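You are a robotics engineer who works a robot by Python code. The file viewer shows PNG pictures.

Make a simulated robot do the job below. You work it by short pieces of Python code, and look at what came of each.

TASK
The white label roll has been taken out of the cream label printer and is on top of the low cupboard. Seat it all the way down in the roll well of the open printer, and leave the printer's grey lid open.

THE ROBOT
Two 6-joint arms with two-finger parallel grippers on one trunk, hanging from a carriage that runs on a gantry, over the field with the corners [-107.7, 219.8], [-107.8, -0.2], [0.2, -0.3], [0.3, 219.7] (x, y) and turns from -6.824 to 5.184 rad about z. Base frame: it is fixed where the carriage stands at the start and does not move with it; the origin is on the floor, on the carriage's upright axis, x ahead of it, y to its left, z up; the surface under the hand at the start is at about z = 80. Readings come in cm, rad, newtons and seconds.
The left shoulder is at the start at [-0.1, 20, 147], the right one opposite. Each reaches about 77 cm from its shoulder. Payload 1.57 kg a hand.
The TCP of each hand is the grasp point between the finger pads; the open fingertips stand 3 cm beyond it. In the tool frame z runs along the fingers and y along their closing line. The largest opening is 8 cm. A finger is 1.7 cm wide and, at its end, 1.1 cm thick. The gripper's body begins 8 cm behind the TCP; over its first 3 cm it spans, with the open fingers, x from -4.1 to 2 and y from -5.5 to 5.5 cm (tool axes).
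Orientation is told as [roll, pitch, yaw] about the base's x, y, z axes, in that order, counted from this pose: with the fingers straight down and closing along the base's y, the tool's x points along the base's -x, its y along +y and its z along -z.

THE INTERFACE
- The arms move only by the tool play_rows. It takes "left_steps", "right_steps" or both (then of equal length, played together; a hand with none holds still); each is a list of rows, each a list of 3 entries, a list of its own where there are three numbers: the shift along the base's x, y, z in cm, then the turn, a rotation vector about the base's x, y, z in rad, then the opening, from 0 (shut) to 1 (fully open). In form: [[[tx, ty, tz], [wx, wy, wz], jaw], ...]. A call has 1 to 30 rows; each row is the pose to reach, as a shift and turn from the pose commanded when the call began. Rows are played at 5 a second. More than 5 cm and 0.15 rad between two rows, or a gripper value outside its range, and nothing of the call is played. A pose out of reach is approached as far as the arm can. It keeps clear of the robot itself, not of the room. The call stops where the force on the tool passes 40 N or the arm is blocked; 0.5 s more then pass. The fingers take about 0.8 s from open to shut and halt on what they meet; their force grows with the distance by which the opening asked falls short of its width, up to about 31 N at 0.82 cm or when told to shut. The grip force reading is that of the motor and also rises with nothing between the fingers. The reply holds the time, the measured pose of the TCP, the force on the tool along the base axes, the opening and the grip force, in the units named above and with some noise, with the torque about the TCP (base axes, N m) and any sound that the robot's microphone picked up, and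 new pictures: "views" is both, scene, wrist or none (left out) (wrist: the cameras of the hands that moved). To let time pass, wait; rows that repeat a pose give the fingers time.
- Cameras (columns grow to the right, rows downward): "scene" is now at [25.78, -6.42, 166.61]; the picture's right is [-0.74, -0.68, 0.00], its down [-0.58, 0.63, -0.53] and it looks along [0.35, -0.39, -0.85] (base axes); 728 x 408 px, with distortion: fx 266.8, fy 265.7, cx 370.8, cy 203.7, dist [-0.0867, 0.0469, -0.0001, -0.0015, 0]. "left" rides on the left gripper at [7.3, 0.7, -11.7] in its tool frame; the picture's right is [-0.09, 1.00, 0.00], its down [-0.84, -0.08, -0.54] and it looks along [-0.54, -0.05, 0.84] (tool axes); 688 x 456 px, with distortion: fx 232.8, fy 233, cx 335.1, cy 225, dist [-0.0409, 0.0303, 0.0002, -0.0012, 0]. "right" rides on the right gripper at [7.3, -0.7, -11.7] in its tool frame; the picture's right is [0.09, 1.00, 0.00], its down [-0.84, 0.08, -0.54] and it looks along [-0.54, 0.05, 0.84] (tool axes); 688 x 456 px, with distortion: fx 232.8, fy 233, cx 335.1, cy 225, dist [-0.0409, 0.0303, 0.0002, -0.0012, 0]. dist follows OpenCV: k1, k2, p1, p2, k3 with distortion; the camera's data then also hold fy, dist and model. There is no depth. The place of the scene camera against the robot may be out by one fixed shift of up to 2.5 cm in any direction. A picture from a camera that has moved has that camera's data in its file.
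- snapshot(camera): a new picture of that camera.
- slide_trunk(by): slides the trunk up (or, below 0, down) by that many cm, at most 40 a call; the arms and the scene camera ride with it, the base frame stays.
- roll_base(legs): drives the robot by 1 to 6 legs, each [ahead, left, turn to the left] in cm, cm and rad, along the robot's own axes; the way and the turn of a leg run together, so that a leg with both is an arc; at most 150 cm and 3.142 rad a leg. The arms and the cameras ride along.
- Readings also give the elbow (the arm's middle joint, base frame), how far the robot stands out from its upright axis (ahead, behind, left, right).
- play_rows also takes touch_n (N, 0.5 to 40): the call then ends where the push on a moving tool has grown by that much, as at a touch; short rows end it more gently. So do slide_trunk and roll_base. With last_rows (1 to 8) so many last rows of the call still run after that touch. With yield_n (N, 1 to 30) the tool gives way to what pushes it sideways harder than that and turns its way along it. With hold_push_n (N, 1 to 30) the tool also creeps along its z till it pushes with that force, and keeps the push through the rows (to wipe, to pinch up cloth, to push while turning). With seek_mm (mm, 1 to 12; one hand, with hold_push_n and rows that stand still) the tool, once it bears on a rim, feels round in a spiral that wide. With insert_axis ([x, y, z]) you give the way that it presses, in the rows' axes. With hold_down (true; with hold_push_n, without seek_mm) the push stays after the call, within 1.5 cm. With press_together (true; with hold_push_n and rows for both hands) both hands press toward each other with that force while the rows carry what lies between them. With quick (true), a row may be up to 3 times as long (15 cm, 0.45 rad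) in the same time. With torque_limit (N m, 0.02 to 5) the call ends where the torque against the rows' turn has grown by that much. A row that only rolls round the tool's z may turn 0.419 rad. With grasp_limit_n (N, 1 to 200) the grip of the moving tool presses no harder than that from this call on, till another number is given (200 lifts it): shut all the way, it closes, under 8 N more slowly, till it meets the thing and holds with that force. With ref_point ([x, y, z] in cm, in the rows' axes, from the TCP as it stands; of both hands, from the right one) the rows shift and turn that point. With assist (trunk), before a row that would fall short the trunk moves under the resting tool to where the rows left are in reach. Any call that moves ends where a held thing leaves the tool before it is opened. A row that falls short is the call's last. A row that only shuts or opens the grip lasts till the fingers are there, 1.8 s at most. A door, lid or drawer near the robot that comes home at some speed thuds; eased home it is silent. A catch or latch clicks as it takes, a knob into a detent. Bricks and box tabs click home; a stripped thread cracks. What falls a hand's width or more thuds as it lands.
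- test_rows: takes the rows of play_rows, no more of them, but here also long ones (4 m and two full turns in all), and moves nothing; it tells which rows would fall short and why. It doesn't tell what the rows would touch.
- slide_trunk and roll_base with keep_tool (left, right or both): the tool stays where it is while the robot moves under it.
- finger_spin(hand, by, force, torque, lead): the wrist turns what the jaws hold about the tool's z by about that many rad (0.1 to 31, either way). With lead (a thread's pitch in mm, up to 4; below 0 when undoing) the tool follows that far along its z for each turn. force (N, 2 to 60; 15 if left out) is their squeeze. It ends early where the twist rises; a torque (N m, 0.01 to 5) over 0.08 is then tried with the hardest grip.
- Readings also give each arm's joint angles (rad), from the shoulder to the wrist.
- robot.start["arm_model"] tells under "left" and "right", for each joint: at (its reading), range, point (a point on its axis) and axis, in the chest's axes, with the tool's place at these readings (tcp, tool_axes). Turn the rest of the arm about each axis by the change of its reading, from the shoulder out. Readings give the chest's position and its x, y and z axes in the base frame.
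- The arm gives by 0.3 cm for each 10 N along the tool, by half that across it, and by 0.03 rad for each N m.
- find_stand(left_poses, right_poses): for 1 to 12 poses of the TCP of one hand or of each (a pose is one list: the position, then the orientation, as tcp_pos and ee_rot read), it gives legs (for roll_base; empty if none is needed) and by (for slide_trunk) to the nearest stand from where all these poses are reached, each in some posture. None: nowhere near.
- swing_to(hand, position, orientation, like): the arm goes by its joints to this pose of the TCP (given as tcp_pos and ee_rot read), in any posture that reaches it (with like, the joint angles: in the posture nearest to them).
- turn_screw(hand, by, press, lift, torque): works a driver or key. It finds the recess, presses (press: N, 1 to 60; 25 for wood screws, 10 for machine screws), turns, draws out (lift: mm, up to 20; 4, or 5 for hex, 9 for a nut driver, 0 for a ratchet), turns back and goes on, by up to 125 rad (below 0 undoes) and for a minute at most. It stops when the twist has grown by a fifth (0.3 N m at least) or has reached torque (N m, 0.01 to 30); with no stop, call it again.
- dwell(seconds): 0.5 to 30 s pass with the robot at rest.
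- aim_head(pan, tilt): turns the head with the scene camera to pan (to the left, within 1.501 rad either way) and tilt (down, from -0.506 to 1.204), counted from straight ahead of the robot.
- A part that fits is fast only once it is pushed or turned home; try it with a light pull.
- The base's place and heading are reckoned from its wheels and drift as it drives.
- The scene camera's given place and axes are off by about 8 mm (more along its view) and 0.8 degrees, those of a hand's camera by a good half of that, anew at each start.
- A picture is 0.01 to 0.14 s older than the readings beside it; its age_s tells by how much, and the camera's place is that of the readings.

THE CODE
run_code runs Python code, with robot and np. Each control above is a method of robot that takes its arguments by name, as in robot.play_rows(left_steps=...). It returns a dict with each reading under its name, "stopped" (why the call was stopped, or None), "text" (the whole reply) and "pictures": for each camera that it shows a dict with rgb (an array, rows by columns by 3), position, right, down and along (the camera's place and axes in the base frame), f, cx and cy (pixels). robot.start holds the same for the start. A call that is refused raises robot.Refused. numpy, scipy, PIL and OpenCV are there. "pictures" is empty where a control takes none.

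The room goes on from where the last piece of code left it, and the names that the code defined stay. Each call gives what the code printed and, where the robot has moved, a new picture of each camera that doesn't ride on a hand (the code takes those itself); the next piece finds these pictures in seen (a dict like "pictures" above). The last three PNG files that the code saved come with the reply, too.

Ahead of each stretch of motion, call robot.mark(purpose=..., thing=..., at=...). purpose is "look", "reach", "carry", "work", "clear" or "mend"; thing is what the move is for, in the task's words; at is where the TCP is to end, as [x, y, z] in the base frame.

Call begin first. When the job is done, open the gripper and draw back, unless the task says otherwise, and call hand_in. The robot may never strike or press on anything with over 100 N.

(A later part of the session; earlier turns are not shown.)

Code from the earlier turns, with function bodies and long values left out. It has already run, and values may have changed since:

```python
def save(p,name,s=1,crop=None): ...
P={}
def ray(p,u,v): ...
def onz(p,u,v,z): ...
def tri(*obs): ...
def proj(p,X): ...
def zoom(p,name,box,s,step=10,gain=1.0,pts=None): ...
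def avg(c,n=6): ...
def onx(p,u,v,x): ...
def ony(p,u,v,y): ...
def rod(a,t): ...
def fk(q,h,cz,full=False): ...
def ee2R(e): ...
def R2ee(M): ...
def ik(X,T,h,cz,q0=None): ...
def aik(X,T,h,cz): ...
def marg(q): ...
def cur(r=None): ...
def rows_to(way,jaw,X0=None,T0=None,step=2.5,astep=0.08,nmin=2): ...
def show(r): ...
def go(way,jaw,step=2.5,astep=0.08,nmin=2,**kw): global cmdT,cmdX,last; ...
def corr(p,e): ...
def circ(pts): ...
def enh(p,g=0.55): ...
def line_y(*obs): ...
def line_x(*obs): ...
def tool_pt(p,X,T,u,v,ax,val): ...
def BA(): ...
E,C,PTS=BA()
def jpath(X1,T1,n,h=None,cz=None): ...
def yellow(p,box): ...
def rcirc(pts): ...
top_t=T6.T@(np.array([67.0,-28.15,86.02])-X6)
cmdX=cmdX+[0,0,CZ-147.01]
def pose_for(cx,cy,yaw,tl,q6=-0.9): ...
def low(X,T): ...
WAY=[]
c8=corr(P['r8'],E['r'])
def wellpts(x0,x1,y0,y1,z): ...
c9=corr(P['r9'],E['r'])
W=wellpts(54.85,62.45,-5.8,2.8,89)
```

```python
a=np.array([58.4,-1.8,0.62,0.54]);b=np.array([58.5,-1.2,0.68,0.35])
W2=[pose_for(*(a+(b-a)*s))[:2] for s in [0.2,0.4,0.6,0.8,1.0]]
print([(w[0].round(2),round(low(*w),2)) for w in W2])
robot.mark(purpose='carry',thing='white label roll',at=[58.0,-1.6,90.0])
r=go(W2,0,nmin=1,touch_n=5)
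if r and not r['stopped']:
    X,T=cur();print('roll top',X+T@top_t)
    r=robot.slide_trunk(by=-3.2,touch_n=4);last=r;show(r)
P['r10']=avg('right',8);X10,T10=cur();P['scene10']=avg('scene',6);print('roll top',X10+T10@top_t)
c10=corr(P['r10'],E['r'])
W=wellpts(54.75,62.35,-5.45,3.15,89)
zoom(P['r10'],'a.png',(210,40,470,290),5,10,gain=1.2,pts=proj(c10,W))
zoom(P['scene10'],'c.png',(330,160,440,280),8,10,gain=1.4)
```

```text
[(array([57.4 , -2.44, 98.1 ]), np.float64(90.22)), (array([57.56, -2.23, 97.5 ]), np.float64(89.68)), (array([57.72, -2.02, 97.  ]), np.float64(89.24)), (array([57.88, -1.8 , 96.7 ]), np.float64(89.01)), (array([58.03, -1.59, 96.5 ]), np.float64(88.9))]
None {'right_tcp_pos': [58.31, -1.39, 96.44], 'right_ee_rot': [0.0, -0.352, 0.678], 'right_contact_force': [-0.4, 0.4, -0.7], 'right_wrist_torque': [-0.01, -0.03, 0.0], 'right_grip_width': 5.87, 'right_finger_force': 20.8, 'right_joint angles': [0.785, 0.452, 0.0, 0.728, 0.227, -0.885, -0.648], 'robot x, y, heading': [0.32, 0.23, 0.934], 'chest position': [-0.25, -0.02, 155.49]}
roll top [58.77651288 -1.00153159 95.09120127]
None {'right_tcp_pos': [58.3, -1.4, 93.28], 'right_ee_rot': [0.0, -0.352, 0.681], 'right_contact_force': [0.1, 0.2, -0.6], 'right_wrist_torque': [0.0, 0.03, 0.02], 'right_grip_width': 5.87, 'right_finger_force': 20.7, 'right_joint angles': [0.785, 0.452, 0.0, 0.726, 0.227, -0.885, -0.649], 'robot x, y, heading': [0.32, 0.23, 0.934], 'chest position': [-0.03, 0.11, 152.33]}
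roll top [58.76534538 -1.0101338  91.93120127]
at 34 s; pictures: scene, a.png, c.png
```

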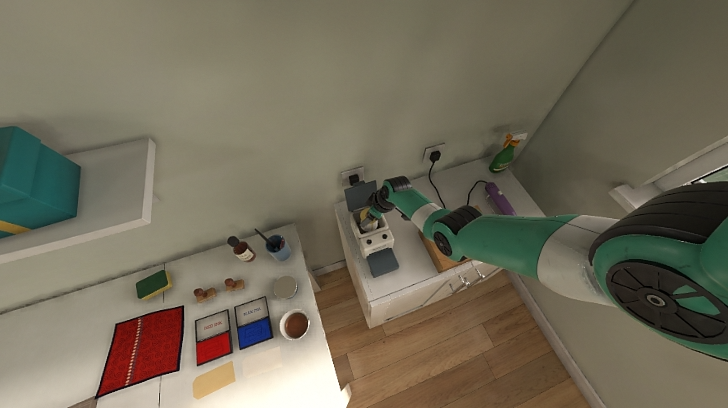

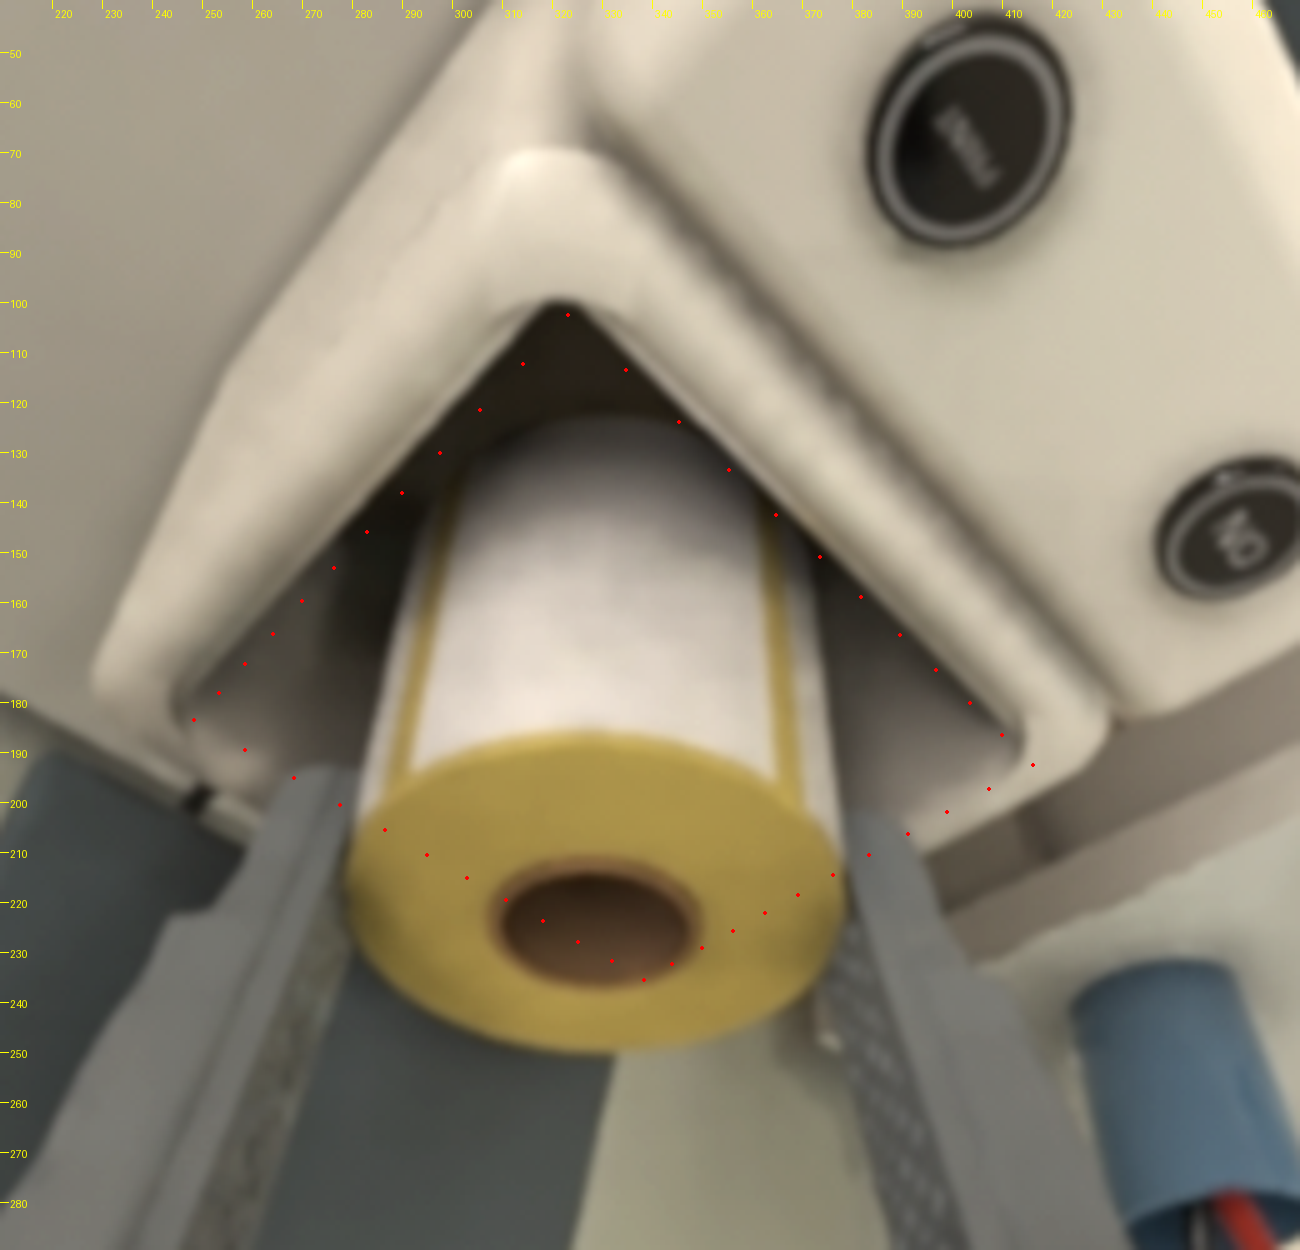

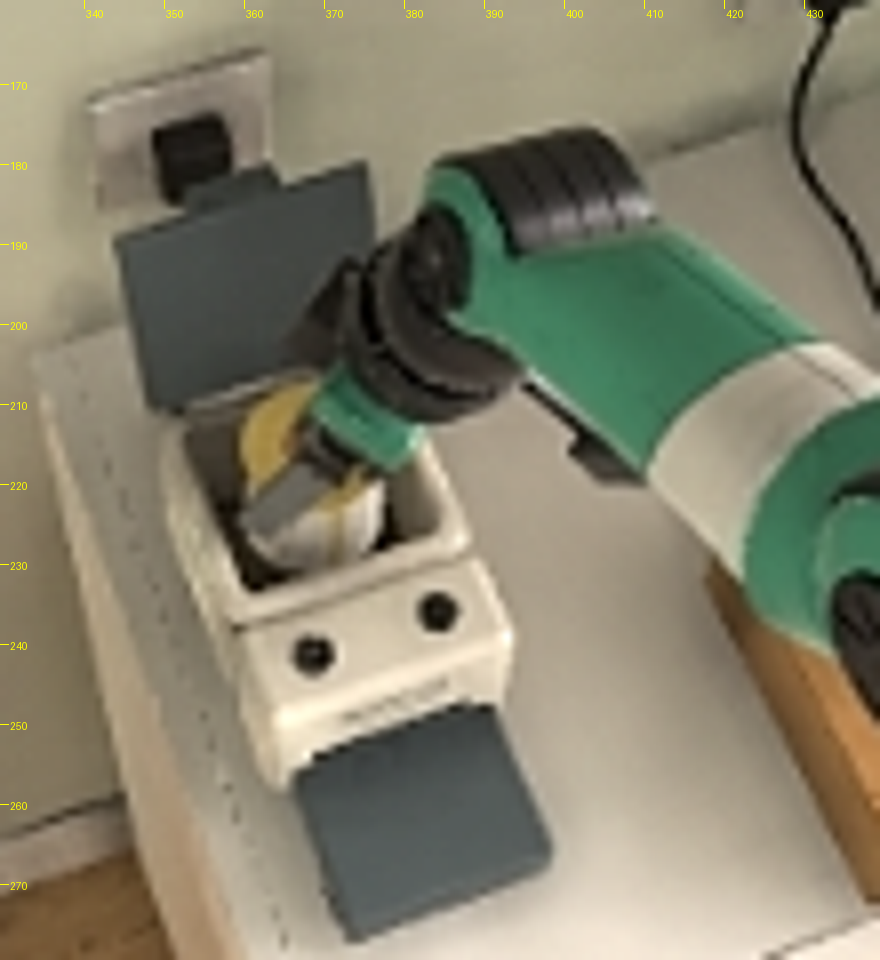

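```python
for z in [89.1,89.3,89.5]:
    a,b=onz(c10,403,68.5,z),onz(c10,457.3,147,z);print(z,a.round(2),b.round(2),((a+b)/2).round(2))
for z in [88.6,88.8,89.0]:print(z,'right',onz(c10,290,130.5,z).round(2),'front',onz(c10,365,138.5,z).round(2),'left outer',onz(c10,410,202.5,z).round(2),'groove',onz(c10,385,124.5,z).round(2),'back outer',onz(c10,242,191.5,z).round(2))
k=yellow(P['r10'],(270,180,390,260));print(rcirc([onz(c10,u,v,91.93) for u,v in k]))
# gripper body corners at the final depth against the lid's face
for sx in(-4.1,2):
    for sy in(-5.5,5.5):
        for sz in (-8,-11):
            p=X10+T10@np.array([sx,sy,sz])+[-0.25,-0.45,-3.3];print(p.round(1),'lid x there',round(64.3+(min(p[2],99.2)-89.2)*0.255,1))
print(cmdX,X10)
```

```text
89.1 [51.19 -4.01 89.1 ] [51.19  1.47 89.1 ] [51.19 -1.27 89.1 ]
89.3 [51.17 -4.09 89.3 ] [51.17  1.29 89.3 ] [51.17 -1.4  89.3 ]
89.5 [51.16 -4.17 89.5 ] [51.15  1.12 89.5 ] [51.16 -1.53 89.5 ]
88.6 right [57.37 -5.62 88.6 ] front [54.73 -2.29 88.6 ] left outer [55.78  4.19 88.6 ] groove [53.41 -2.19 88.6 ] back outer [63.83 -5.28 88.6 ]
88.8 right [57.25 -5.67 88.8 ] front [54.65 -2.4  88.8 ] left outer [55.69  3.97 88.8 ] groove [53.36 -2.3  88.8 ] back outer [63.6  -5.34 88.8 ]
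89.0 right [57.13 -5.72 89.  ] front [54.58 -2.51 89.  ] left outer [55.59  3.76 89.  ] groove [53.3 -2.4 89. ] back outer [63.37 -5.4  89.  ]
(array([58.8 , -1.16,  3.08]), np.float64(0.054))
[62.4 -5.4 98.9] lid x there 66.8
[ 61.6  -6.1 101.7] lid x there 66.8
[55.4  3.1 98.9] lid x there 66.8
[ 54.6   2.5 101.7] lid x there 66.8
[57.9 -9.  96.8] lid x there 66.2
[57.1 -9.7 99.6] lid x there 66.8
[51.  -0.5 96.8] lid x there 66.2
[50.2 -1.1 99.6] lid x there 66.8
[58.03451806 -1.58542075 96.5       ] [58.3  -1.4  93.28]
at 34 s; pictures: none, as the robot has not moved
```

```python
robot.mark(purpose='carry',thing='white label roll',at=[58.05,-1.65,90.0])
r=robot.play_rows(right_steps=[[[-0.13,-0.14,-0.3],[0,0,0],0],[[-0.26,-0.28,-0.6],[0,0,0],0]],touch_n=4);last=r;show(r)
if not r['stopped']:
    r=robot.slide_trunk(by=-3.5,touch_n=4);last=r;print(r['text'])
P['r11']=avg('right',8);X11,T11=cur();P['scene11']=avg('scene',6);print('roll top',X11+T11@top_t)
zoom(P['r11'],'a.png',(200,70,470,310),5,10,gain=1.2)
zoom(P['scene11'],'c.png',(330,160,440,280),8,10,gain=1.4)
```

```text
None {'right_tcp_pos': [58.12, -1.85, 92.72], 'right_ee_rot': [0.0, -0.352, 0.681], 'right_contact_force': [0.3, 0.5, -1.7], 'right_wrist_torque': [0.01, 0.04, -0.03], 'right_grip_width': 5.87, 'right_finger_force': 20.5, 'right_joint angles': [0.791, 0.464, 0.0, 0.675, 0.237, -0.846, -0.668], 'robot x, y, heading': [0.32, 0.23, 0.934], 'chest position': [-0.03, 0.11, 152.33]}
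clock: 37.6
left_tcp_pos: [14.76, 53.81, 111.19]
left_ee_rot: [-0.001, -1.001, 0.933]
left_contact_force: [-0.3, 0.3, -0.2]
left_wrist_torque: [0.02, -0.01, -0.02]
left_grip_width: 8.0
left_finger_force: 0.0
left_joint angles: [0.0, 0.211, 0.0, 1.644, 0.0, -0.855, 0.0]
left_elbow: [-10.42, 19.68, 119.87]
right_tcp_pos: [58.12, -1.77, 89.14]
right_ee_rot: [0.0, -0.352, 0.681]
right_contact_force: [-0.5, -0.3, -1.7]
right_wrist_torque: [0.01, 0.0, 0.0]
right_grip_width: 5.87
right_finger_force: 20.6
right_joint angles: [0.792, 0.463, 0.0, 0.677, 0.237, -0.848, -0.668]
right_elbow: [32.35, -9.21, 123.32]
trunk travel left (down, up): [-56.6, 7.0]
robot x, y, heading: [0.32, 0.23, 0.934]
stands out: [55.0, 9.4, 26.3, 52.3]
chest position: [-0.03, 0.02, 148.75]
chest axes: [[0.5941, 0.8044, 0.0], [-0.8044, 0.5941, 0.0001], [0.0001, 0.0, 1.0]]
head pan, tilt: [-1.3, 1.049]
roll top [58.58534538 -1.3801338  87.79120127]
at 38 s; pictures: scene, a.png, c.png
```

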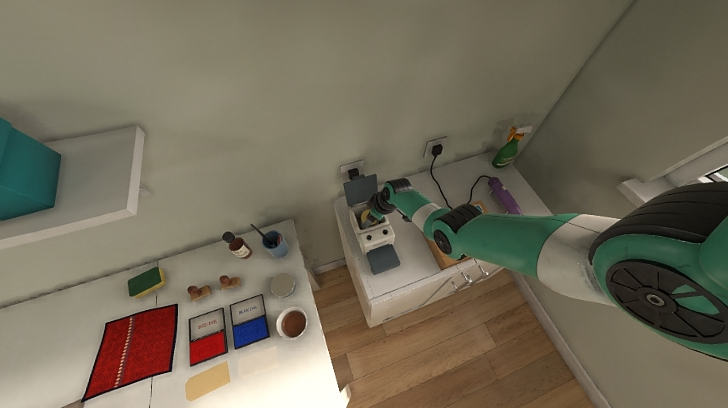

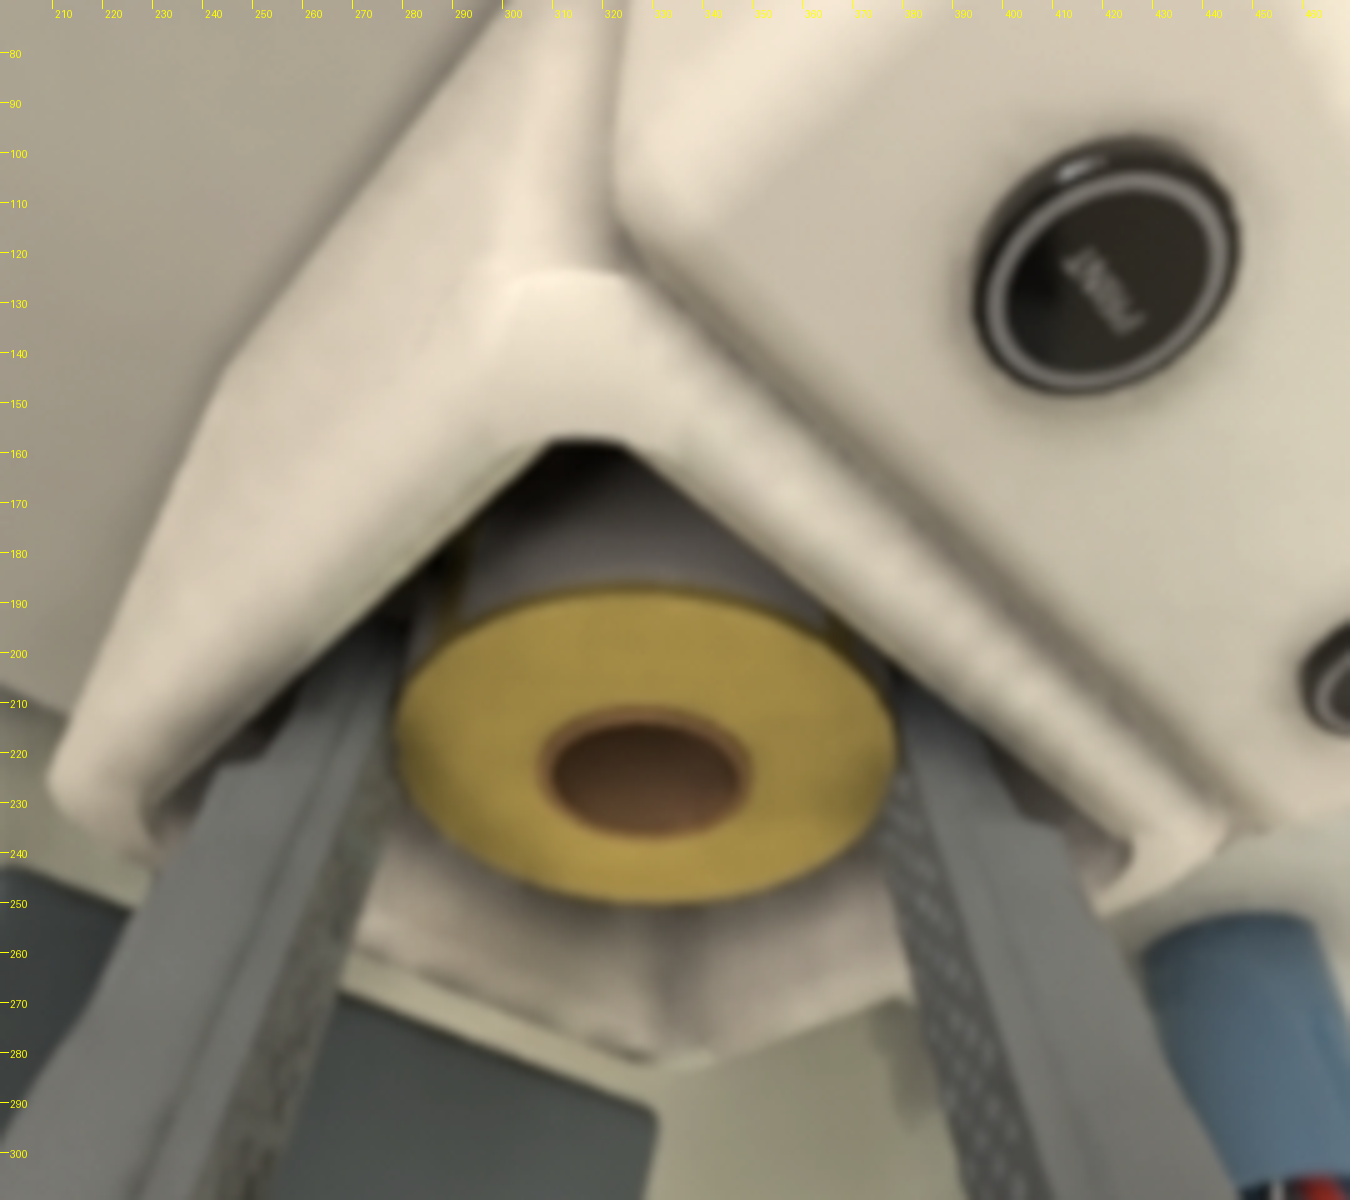

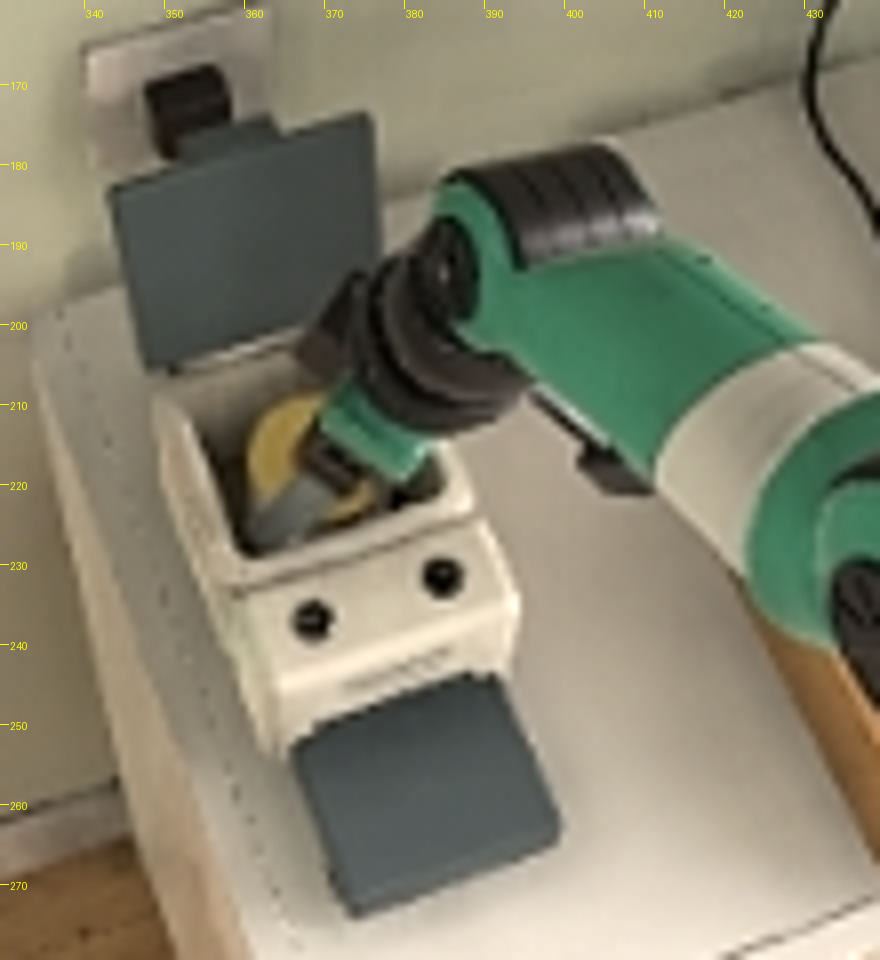

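```python
robot.mark(purpose='carry',thing='white label roll',at=[58.1,-1.75,88.4])
r=robot.slide_trunk(by=-1.5,touch_n=4);last=r;show(r);print(r['text'][-300:])
ps=[robot.snapshot(camera='right') for i in range(6)]
print(ps[0].keys())
P['r12']=avg('right',6);X12,T12=cur();print('roll top',X12+T12@top_t)
zoom(P['r12'],'a.png',(200,70,470,310),5,10,gain=1.2)
```

```text
the force on the tool changed by as much as was asked; the commanded pose is now the measured one {'right_tcp_pos': [58.12, -1.8, 88.78], 'right_ee_rot': [0.001, -0.354, 0.68], 'right_contact_force': [0.0, -0.4, 0.8], 'right_wrist_torque': [0.04, 0.0, 0.0], 'right_grip_width': 5.87, 'right_finger_force': 20.3, 'right_joint angles': [0.792, 0.466, 0.0, 0.67, 0.239, -0.841, -0.67], 'robot x, y, heading': [0.32, 0.23, 0.934], 'chest position': [-0.1, 0.02, 148.35]}
.934]
stands out: [55.0, 9.4, 26.3, 52.4]
chest position: [-0.1, 0.02, 148.35]
chest axes: [[0.5941, 0.8044, 0.0], [-0.8044, 0.5941, -0.0001], [-0.0001, 0.0, 1.0]]
head pan, tilt: [-1.3, 1.049]
stopped: the force on the tool changed by as much as was asked; the commanded pose is now the measured one
dict_keys(['stopped', 'text', 'taken', 'pictures'])
roll top [58.58690106 -1.40775899 87.43242796]
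at 39 s; pictures: scene, a.png
```

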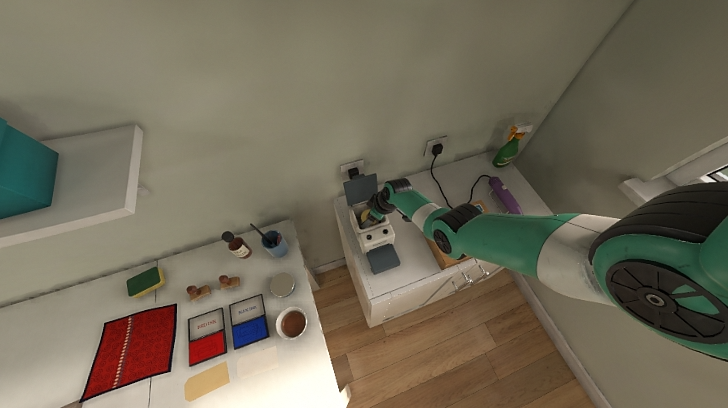

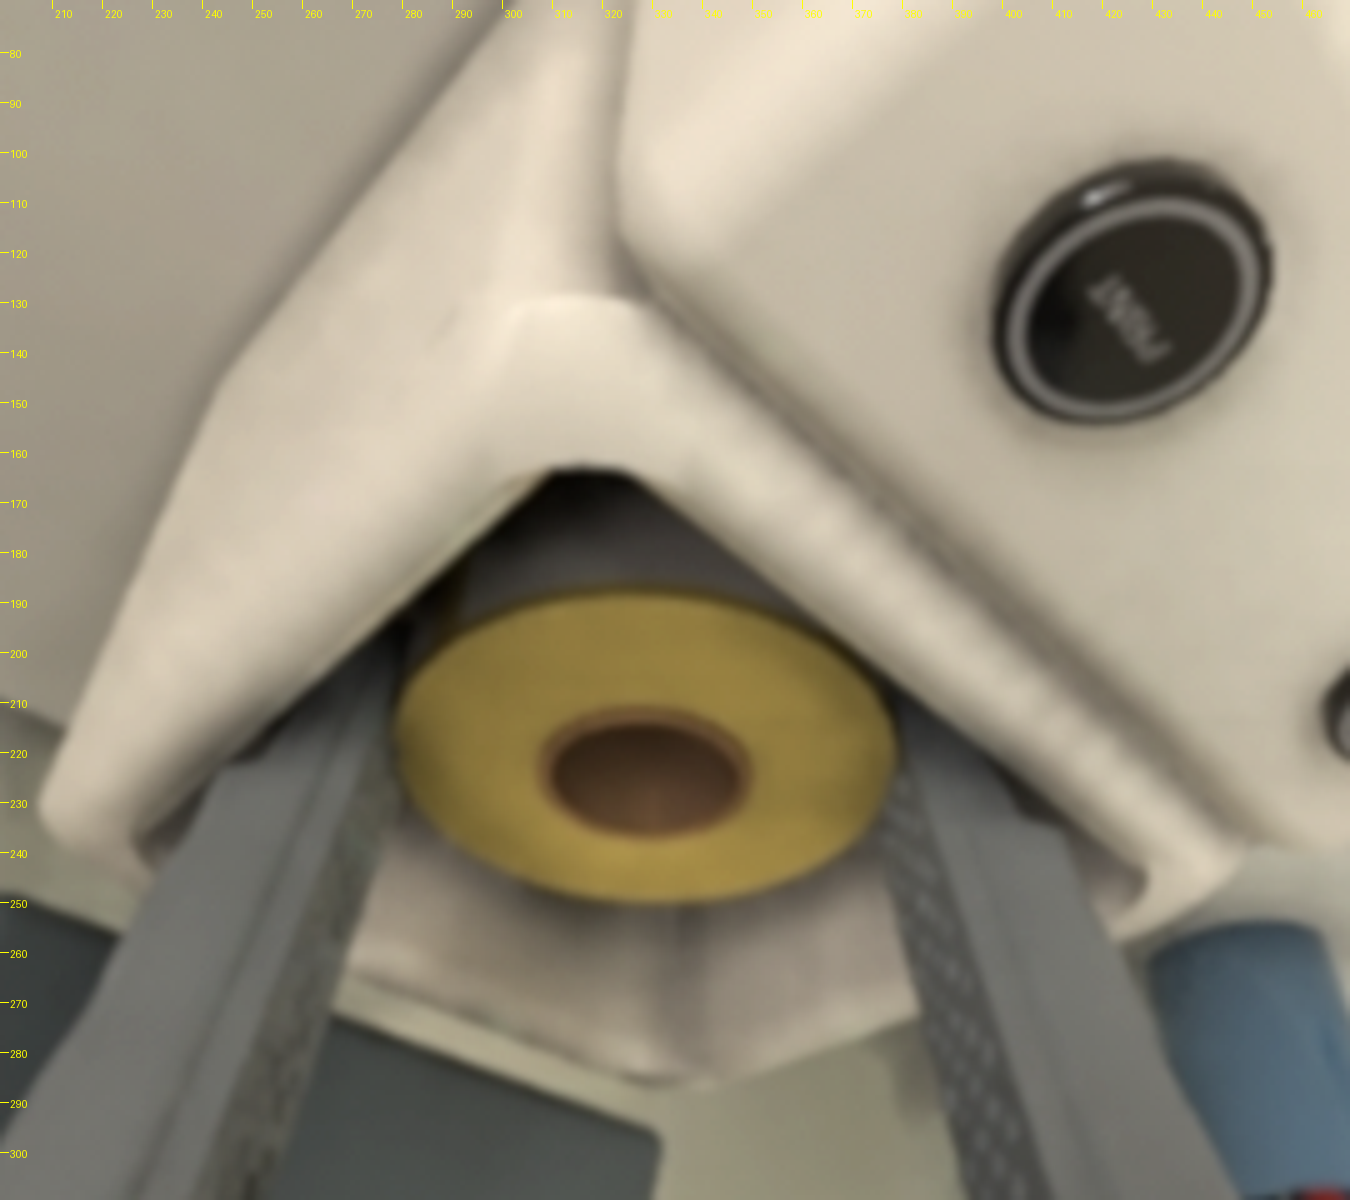

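```python
robot.mark(purpose='clear',thing='white label roll',at=[58.1,-1.8,95.3])
r=robot.play_rows(right_steps=[[[0,0,0],[0,0,0],0.805]]);last=r;show(r)
P['r13']=avg('right',6);X13,T13=cur()
for n in ['r12','r13']:
    k=yellow(P[n],(270,180,390,260));print(k.min(0),k.max(0))
zoom(P['r13'],'a.png',(200,70,470,310),5,10,gain=1.2)
```

```text
None {'right_tcp_pos': [58.12, -1.76, 88.79], 'right_ee_rot': [0.001, -0.354, 0.68], 'right_contact_force': [0.8, 1.2, -0.1], 'right_wrist_torque': [0.0, 0.02, 0.02], 'right_grip_width': 6.46, 'right_finger_force': 0.0, 'right_joint angles': [0.791, 0.466, 0.0, 0.668, 0.239, -0.841, -0.67], 'robot x, y, heading': [0.32, 0.23, 0.934], 'chest position': [-0.1, 0.03, 148.35]}
[279.125 186.375] [378.625 249.875]
[278.125 185.875] [378.375 249.875]
at 40 s; pictures: scene, a.png
```

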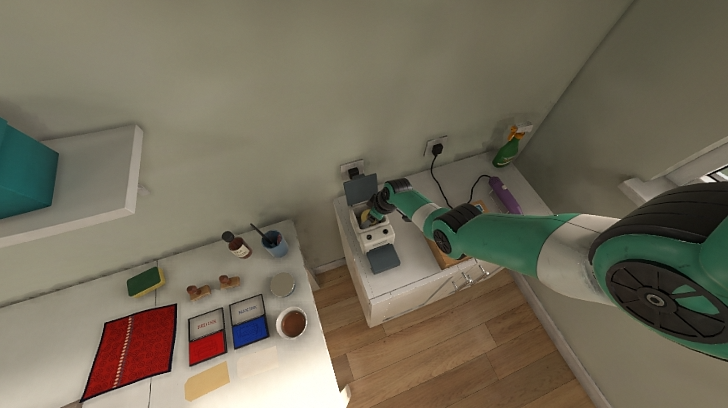

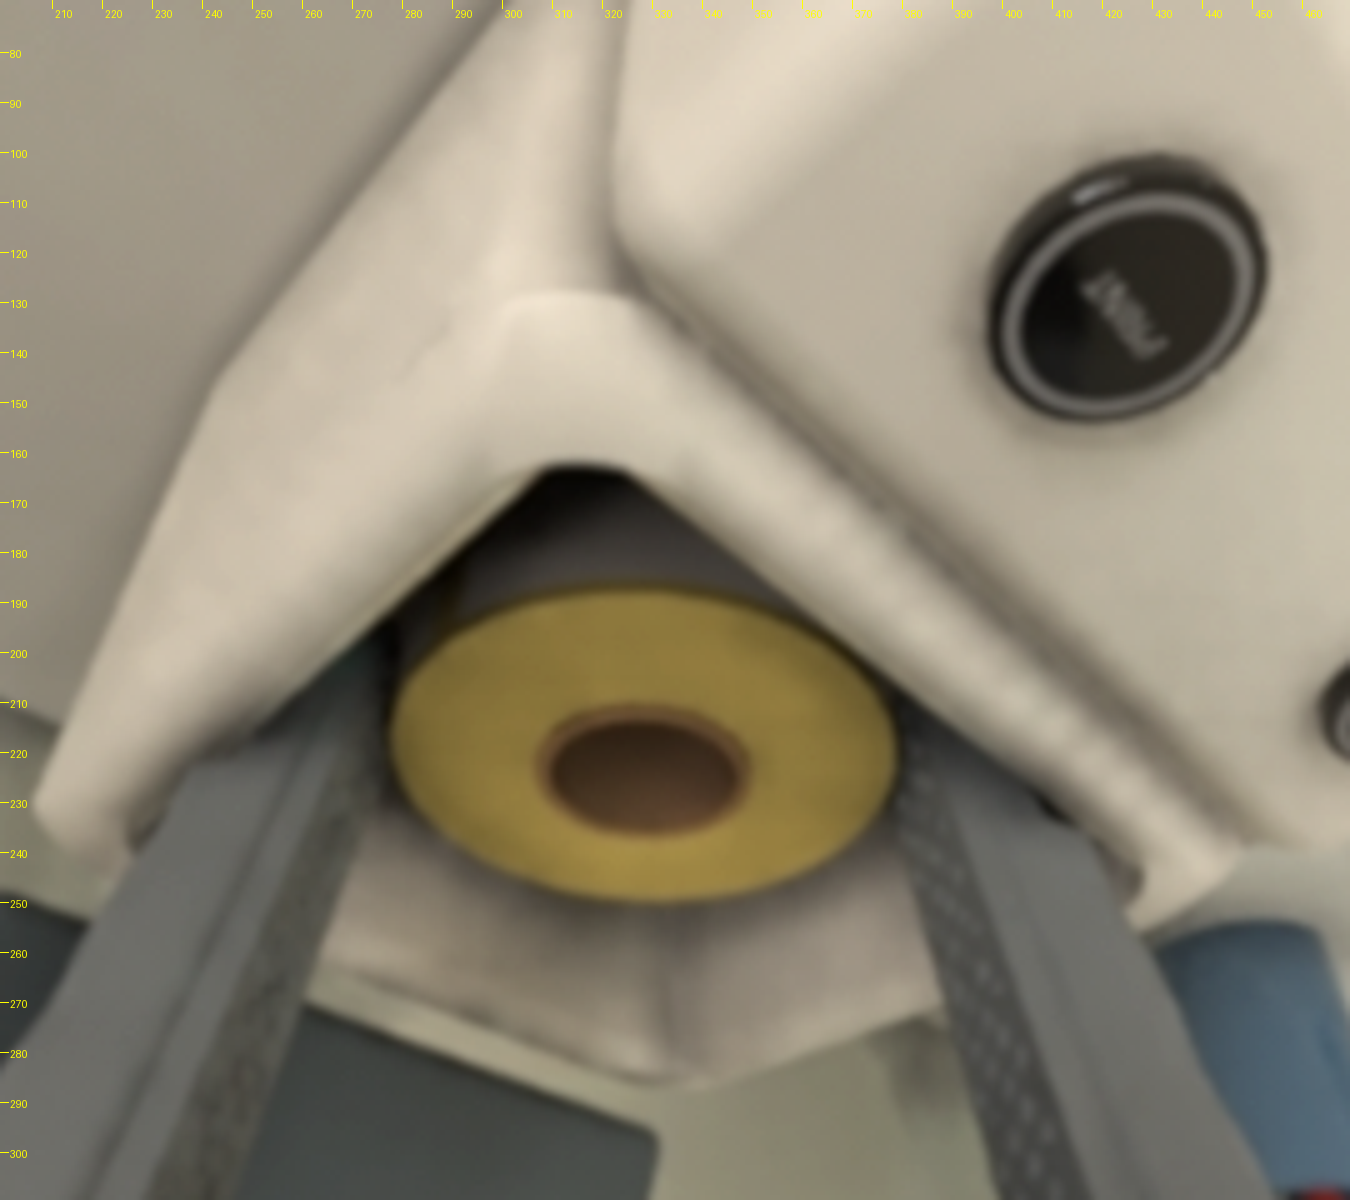

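```python
robot.mark(purpose='clear',thing='white label roll',at=[53.5,-8,103])
r=robot.slide_trunk(by=6.8);last=r;show(r)
cmdX,cmdT=cur();CZ=r['chest position'][2]
P['r14']=avg('right',6);zoom(P['r14'],'a.png',(200,20,470,260),4,20,gain=1.2)
a=np.array([58.55,-1.4,0.68,0.354]);b=np.array([56,-6.5,0.5,0.8])
W3=[pose_for(*(a+(b-a)*s),q6=-0.88)[:2] for s in np.linspace(0,1,8)[1:]]
print([w[0].round(1) for w in W3])
rows=rows_to(W3,1,nmin=1,astep=0.1,step=4)
for i,x in enumerate(rows):x[2]=min(1,0.805+0.05*(i+1))
t=robot.test_rows(right_steps=rows)['text'];print(t)
if 'every row' in t and not r['stopped']:
    robot.mark(purpose='clear',thing='white label roll',at=W3[-1][0].round(1).tolist())
    r=robot.play_rows(right_steps=rows);last=r;show(r)
P['r15']=avg('right',4);save(P['r15'],'b.png',2)
P['scene15']=avg('scene',6);zoom(P['scene15'],'c.png',(320,155,450,290),7,10,gain=1.4)
```

```text
None {'right_tcp_pos': [58.03, -1.86, 95.39], 'right_ee_rot': [-0.001, -0.354, 0.68], 'right_contact_force': [0.6, -0.7, 0.4], 'right_wrist_torque': [-0.01, -0.02, 0.04], 'right_grip_width': 6.48, 'right_finger_force': 0.0, 'right_joint angles': [0.792, 0.466, 0.0, 0.665, 0.241, -0.838, -0.672], 'robot x, y, heading': [0.32, 0.23, 0.934], 'chest position': [-0.03, -0.01, 155.39]}
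[array([57.5, -2.7, 96.3]), array([56.9, -3.6, 96.8]), array([56.3, -4.4, 97.7]), array([55.6, -5.3, 98.9]), array([ 55. ,  -6.1, 100.3]), array([ 54.4,  -6.9, 101.8]), array([ 53.8,  -7.7, 103.5])]
every row is in reach
None {'right_tcp_pos': [53.7, -7.53, 103.78], 'right_ee_rot': [0.0, -0.796, 0.501], 'right_contact_force': [0.3, -0.9, 0.2], 'right_wrist_torque': [0.0, 0.0, -0.03], 'right_grip_width': 7.95, 'right_finger_force': 0.2, 'right_joint angles': [1.08, -0.087, 0.0, 1.574, 0.588, -0.894, -0.88], 'robot x, y, heading': [0.32, 0.23, 0.934], 'chest position': [-0.03, -0.01, 155.39]}
at 43 s; pictures: scene, a.png, b.png, c.png
```

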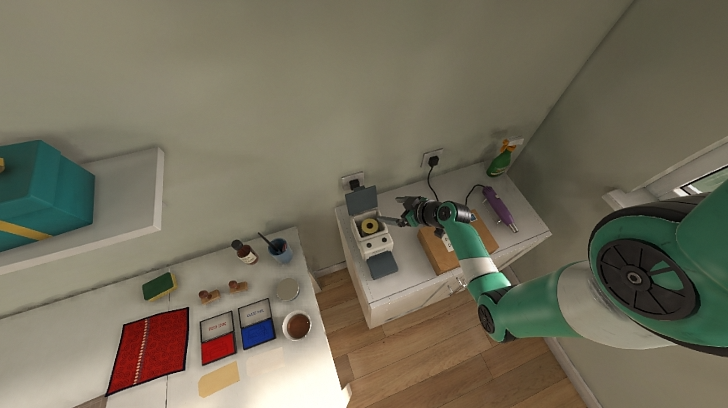

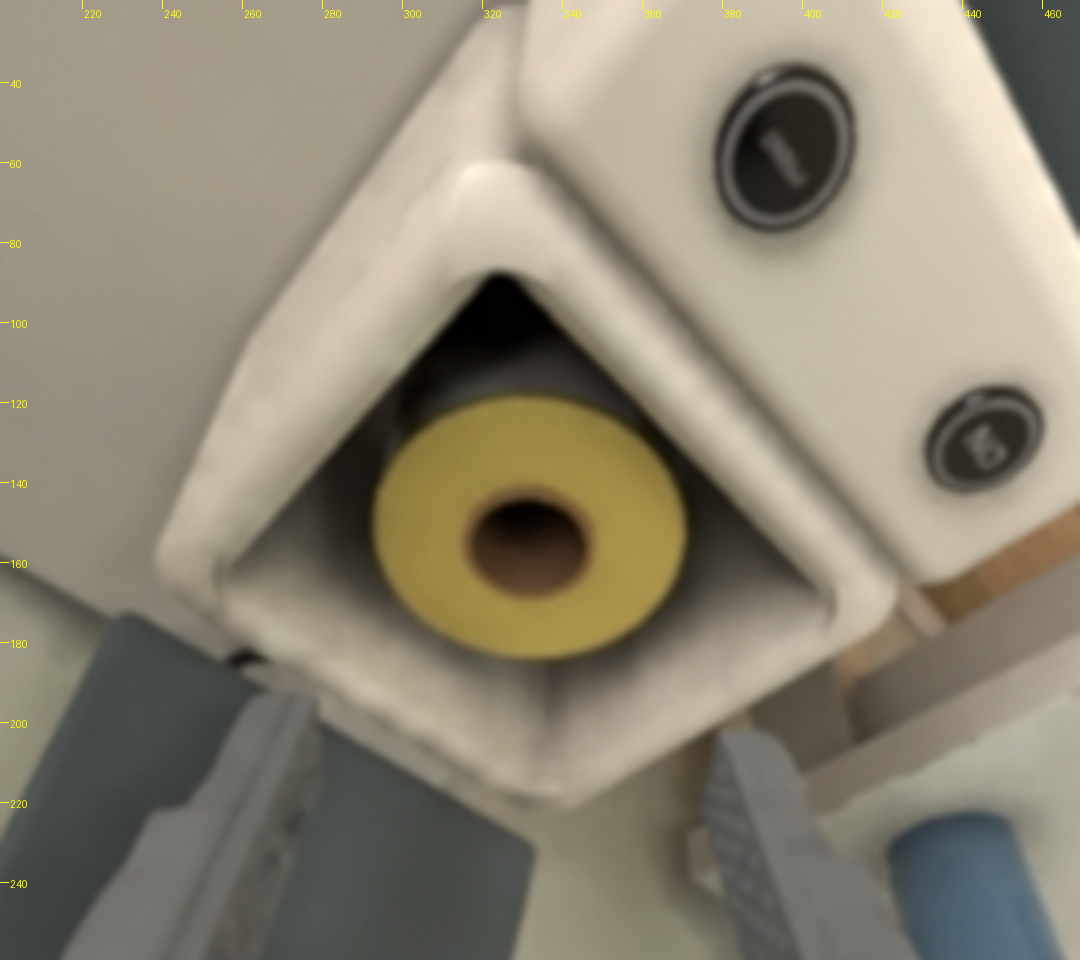

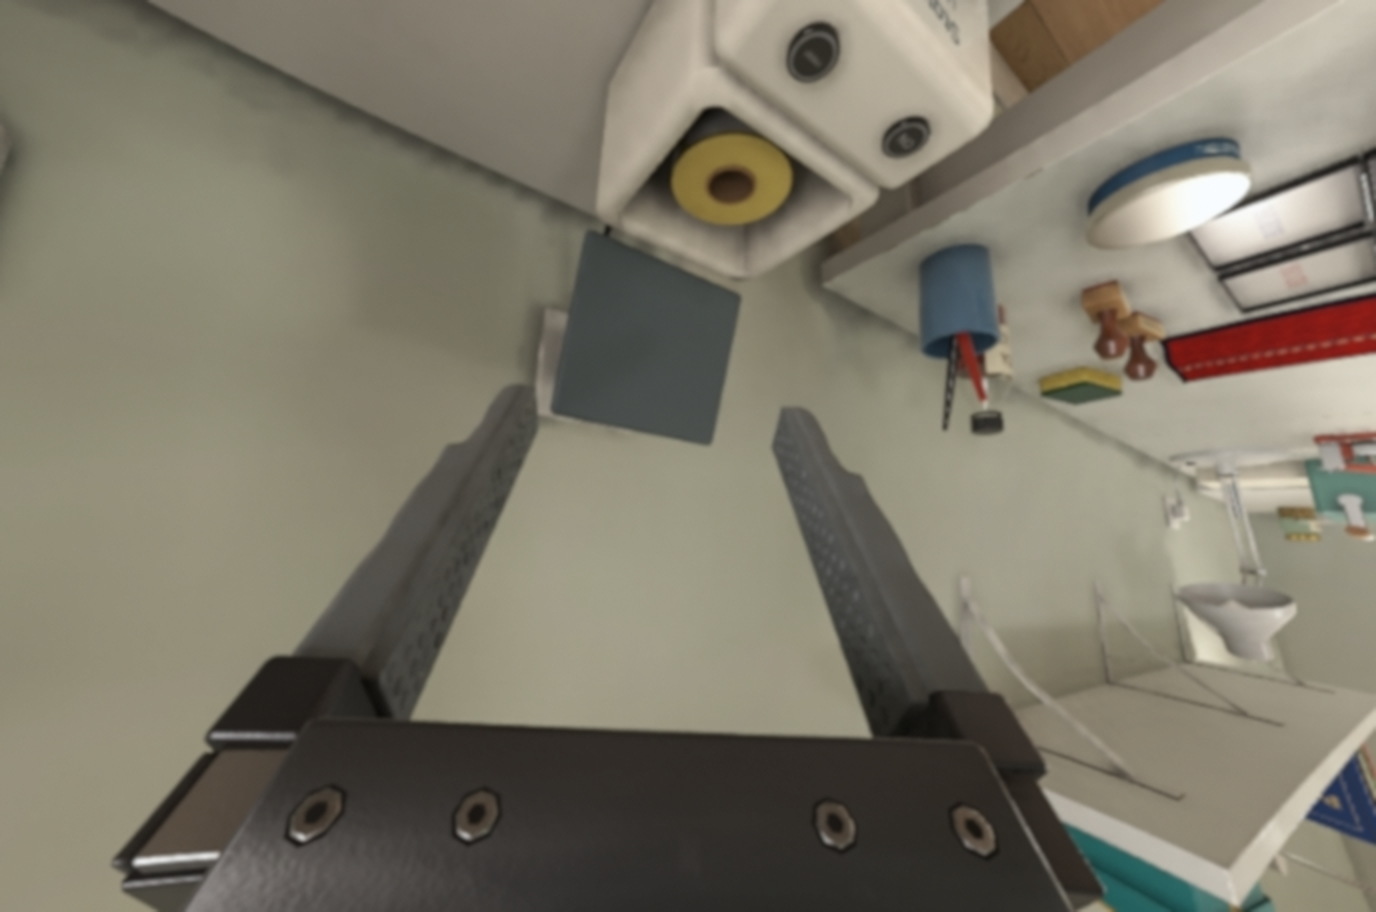

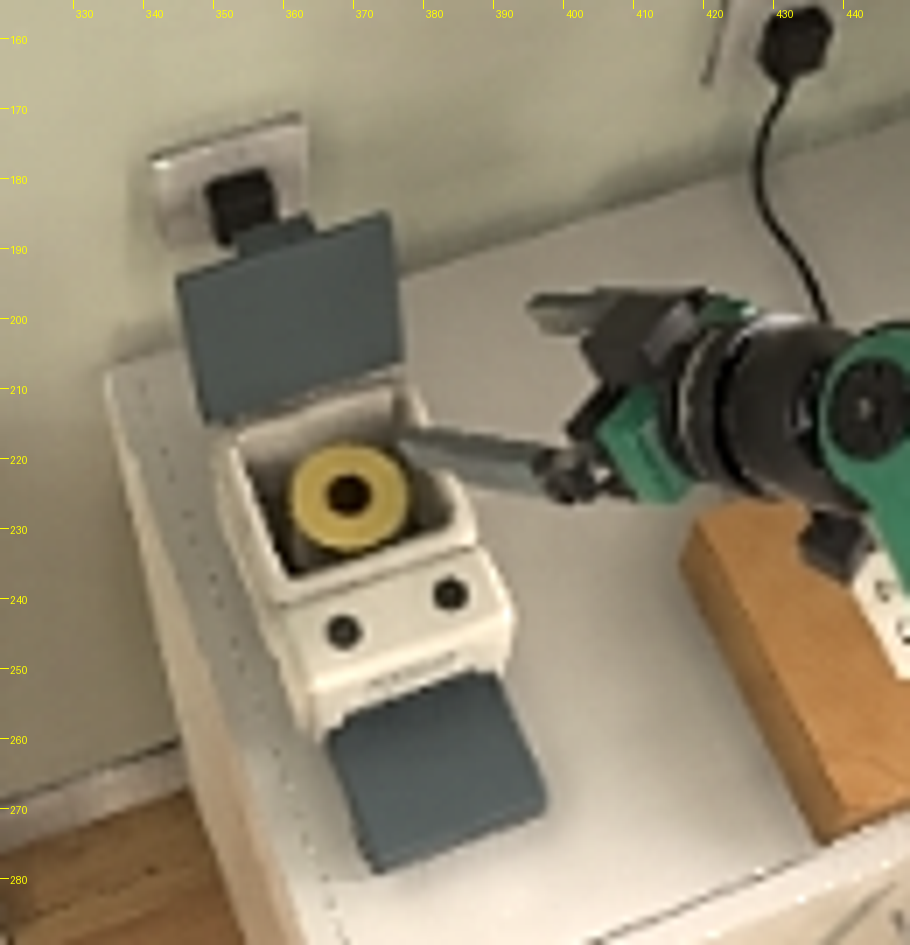

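Request:
hand_in()

```text
Handed in.
```

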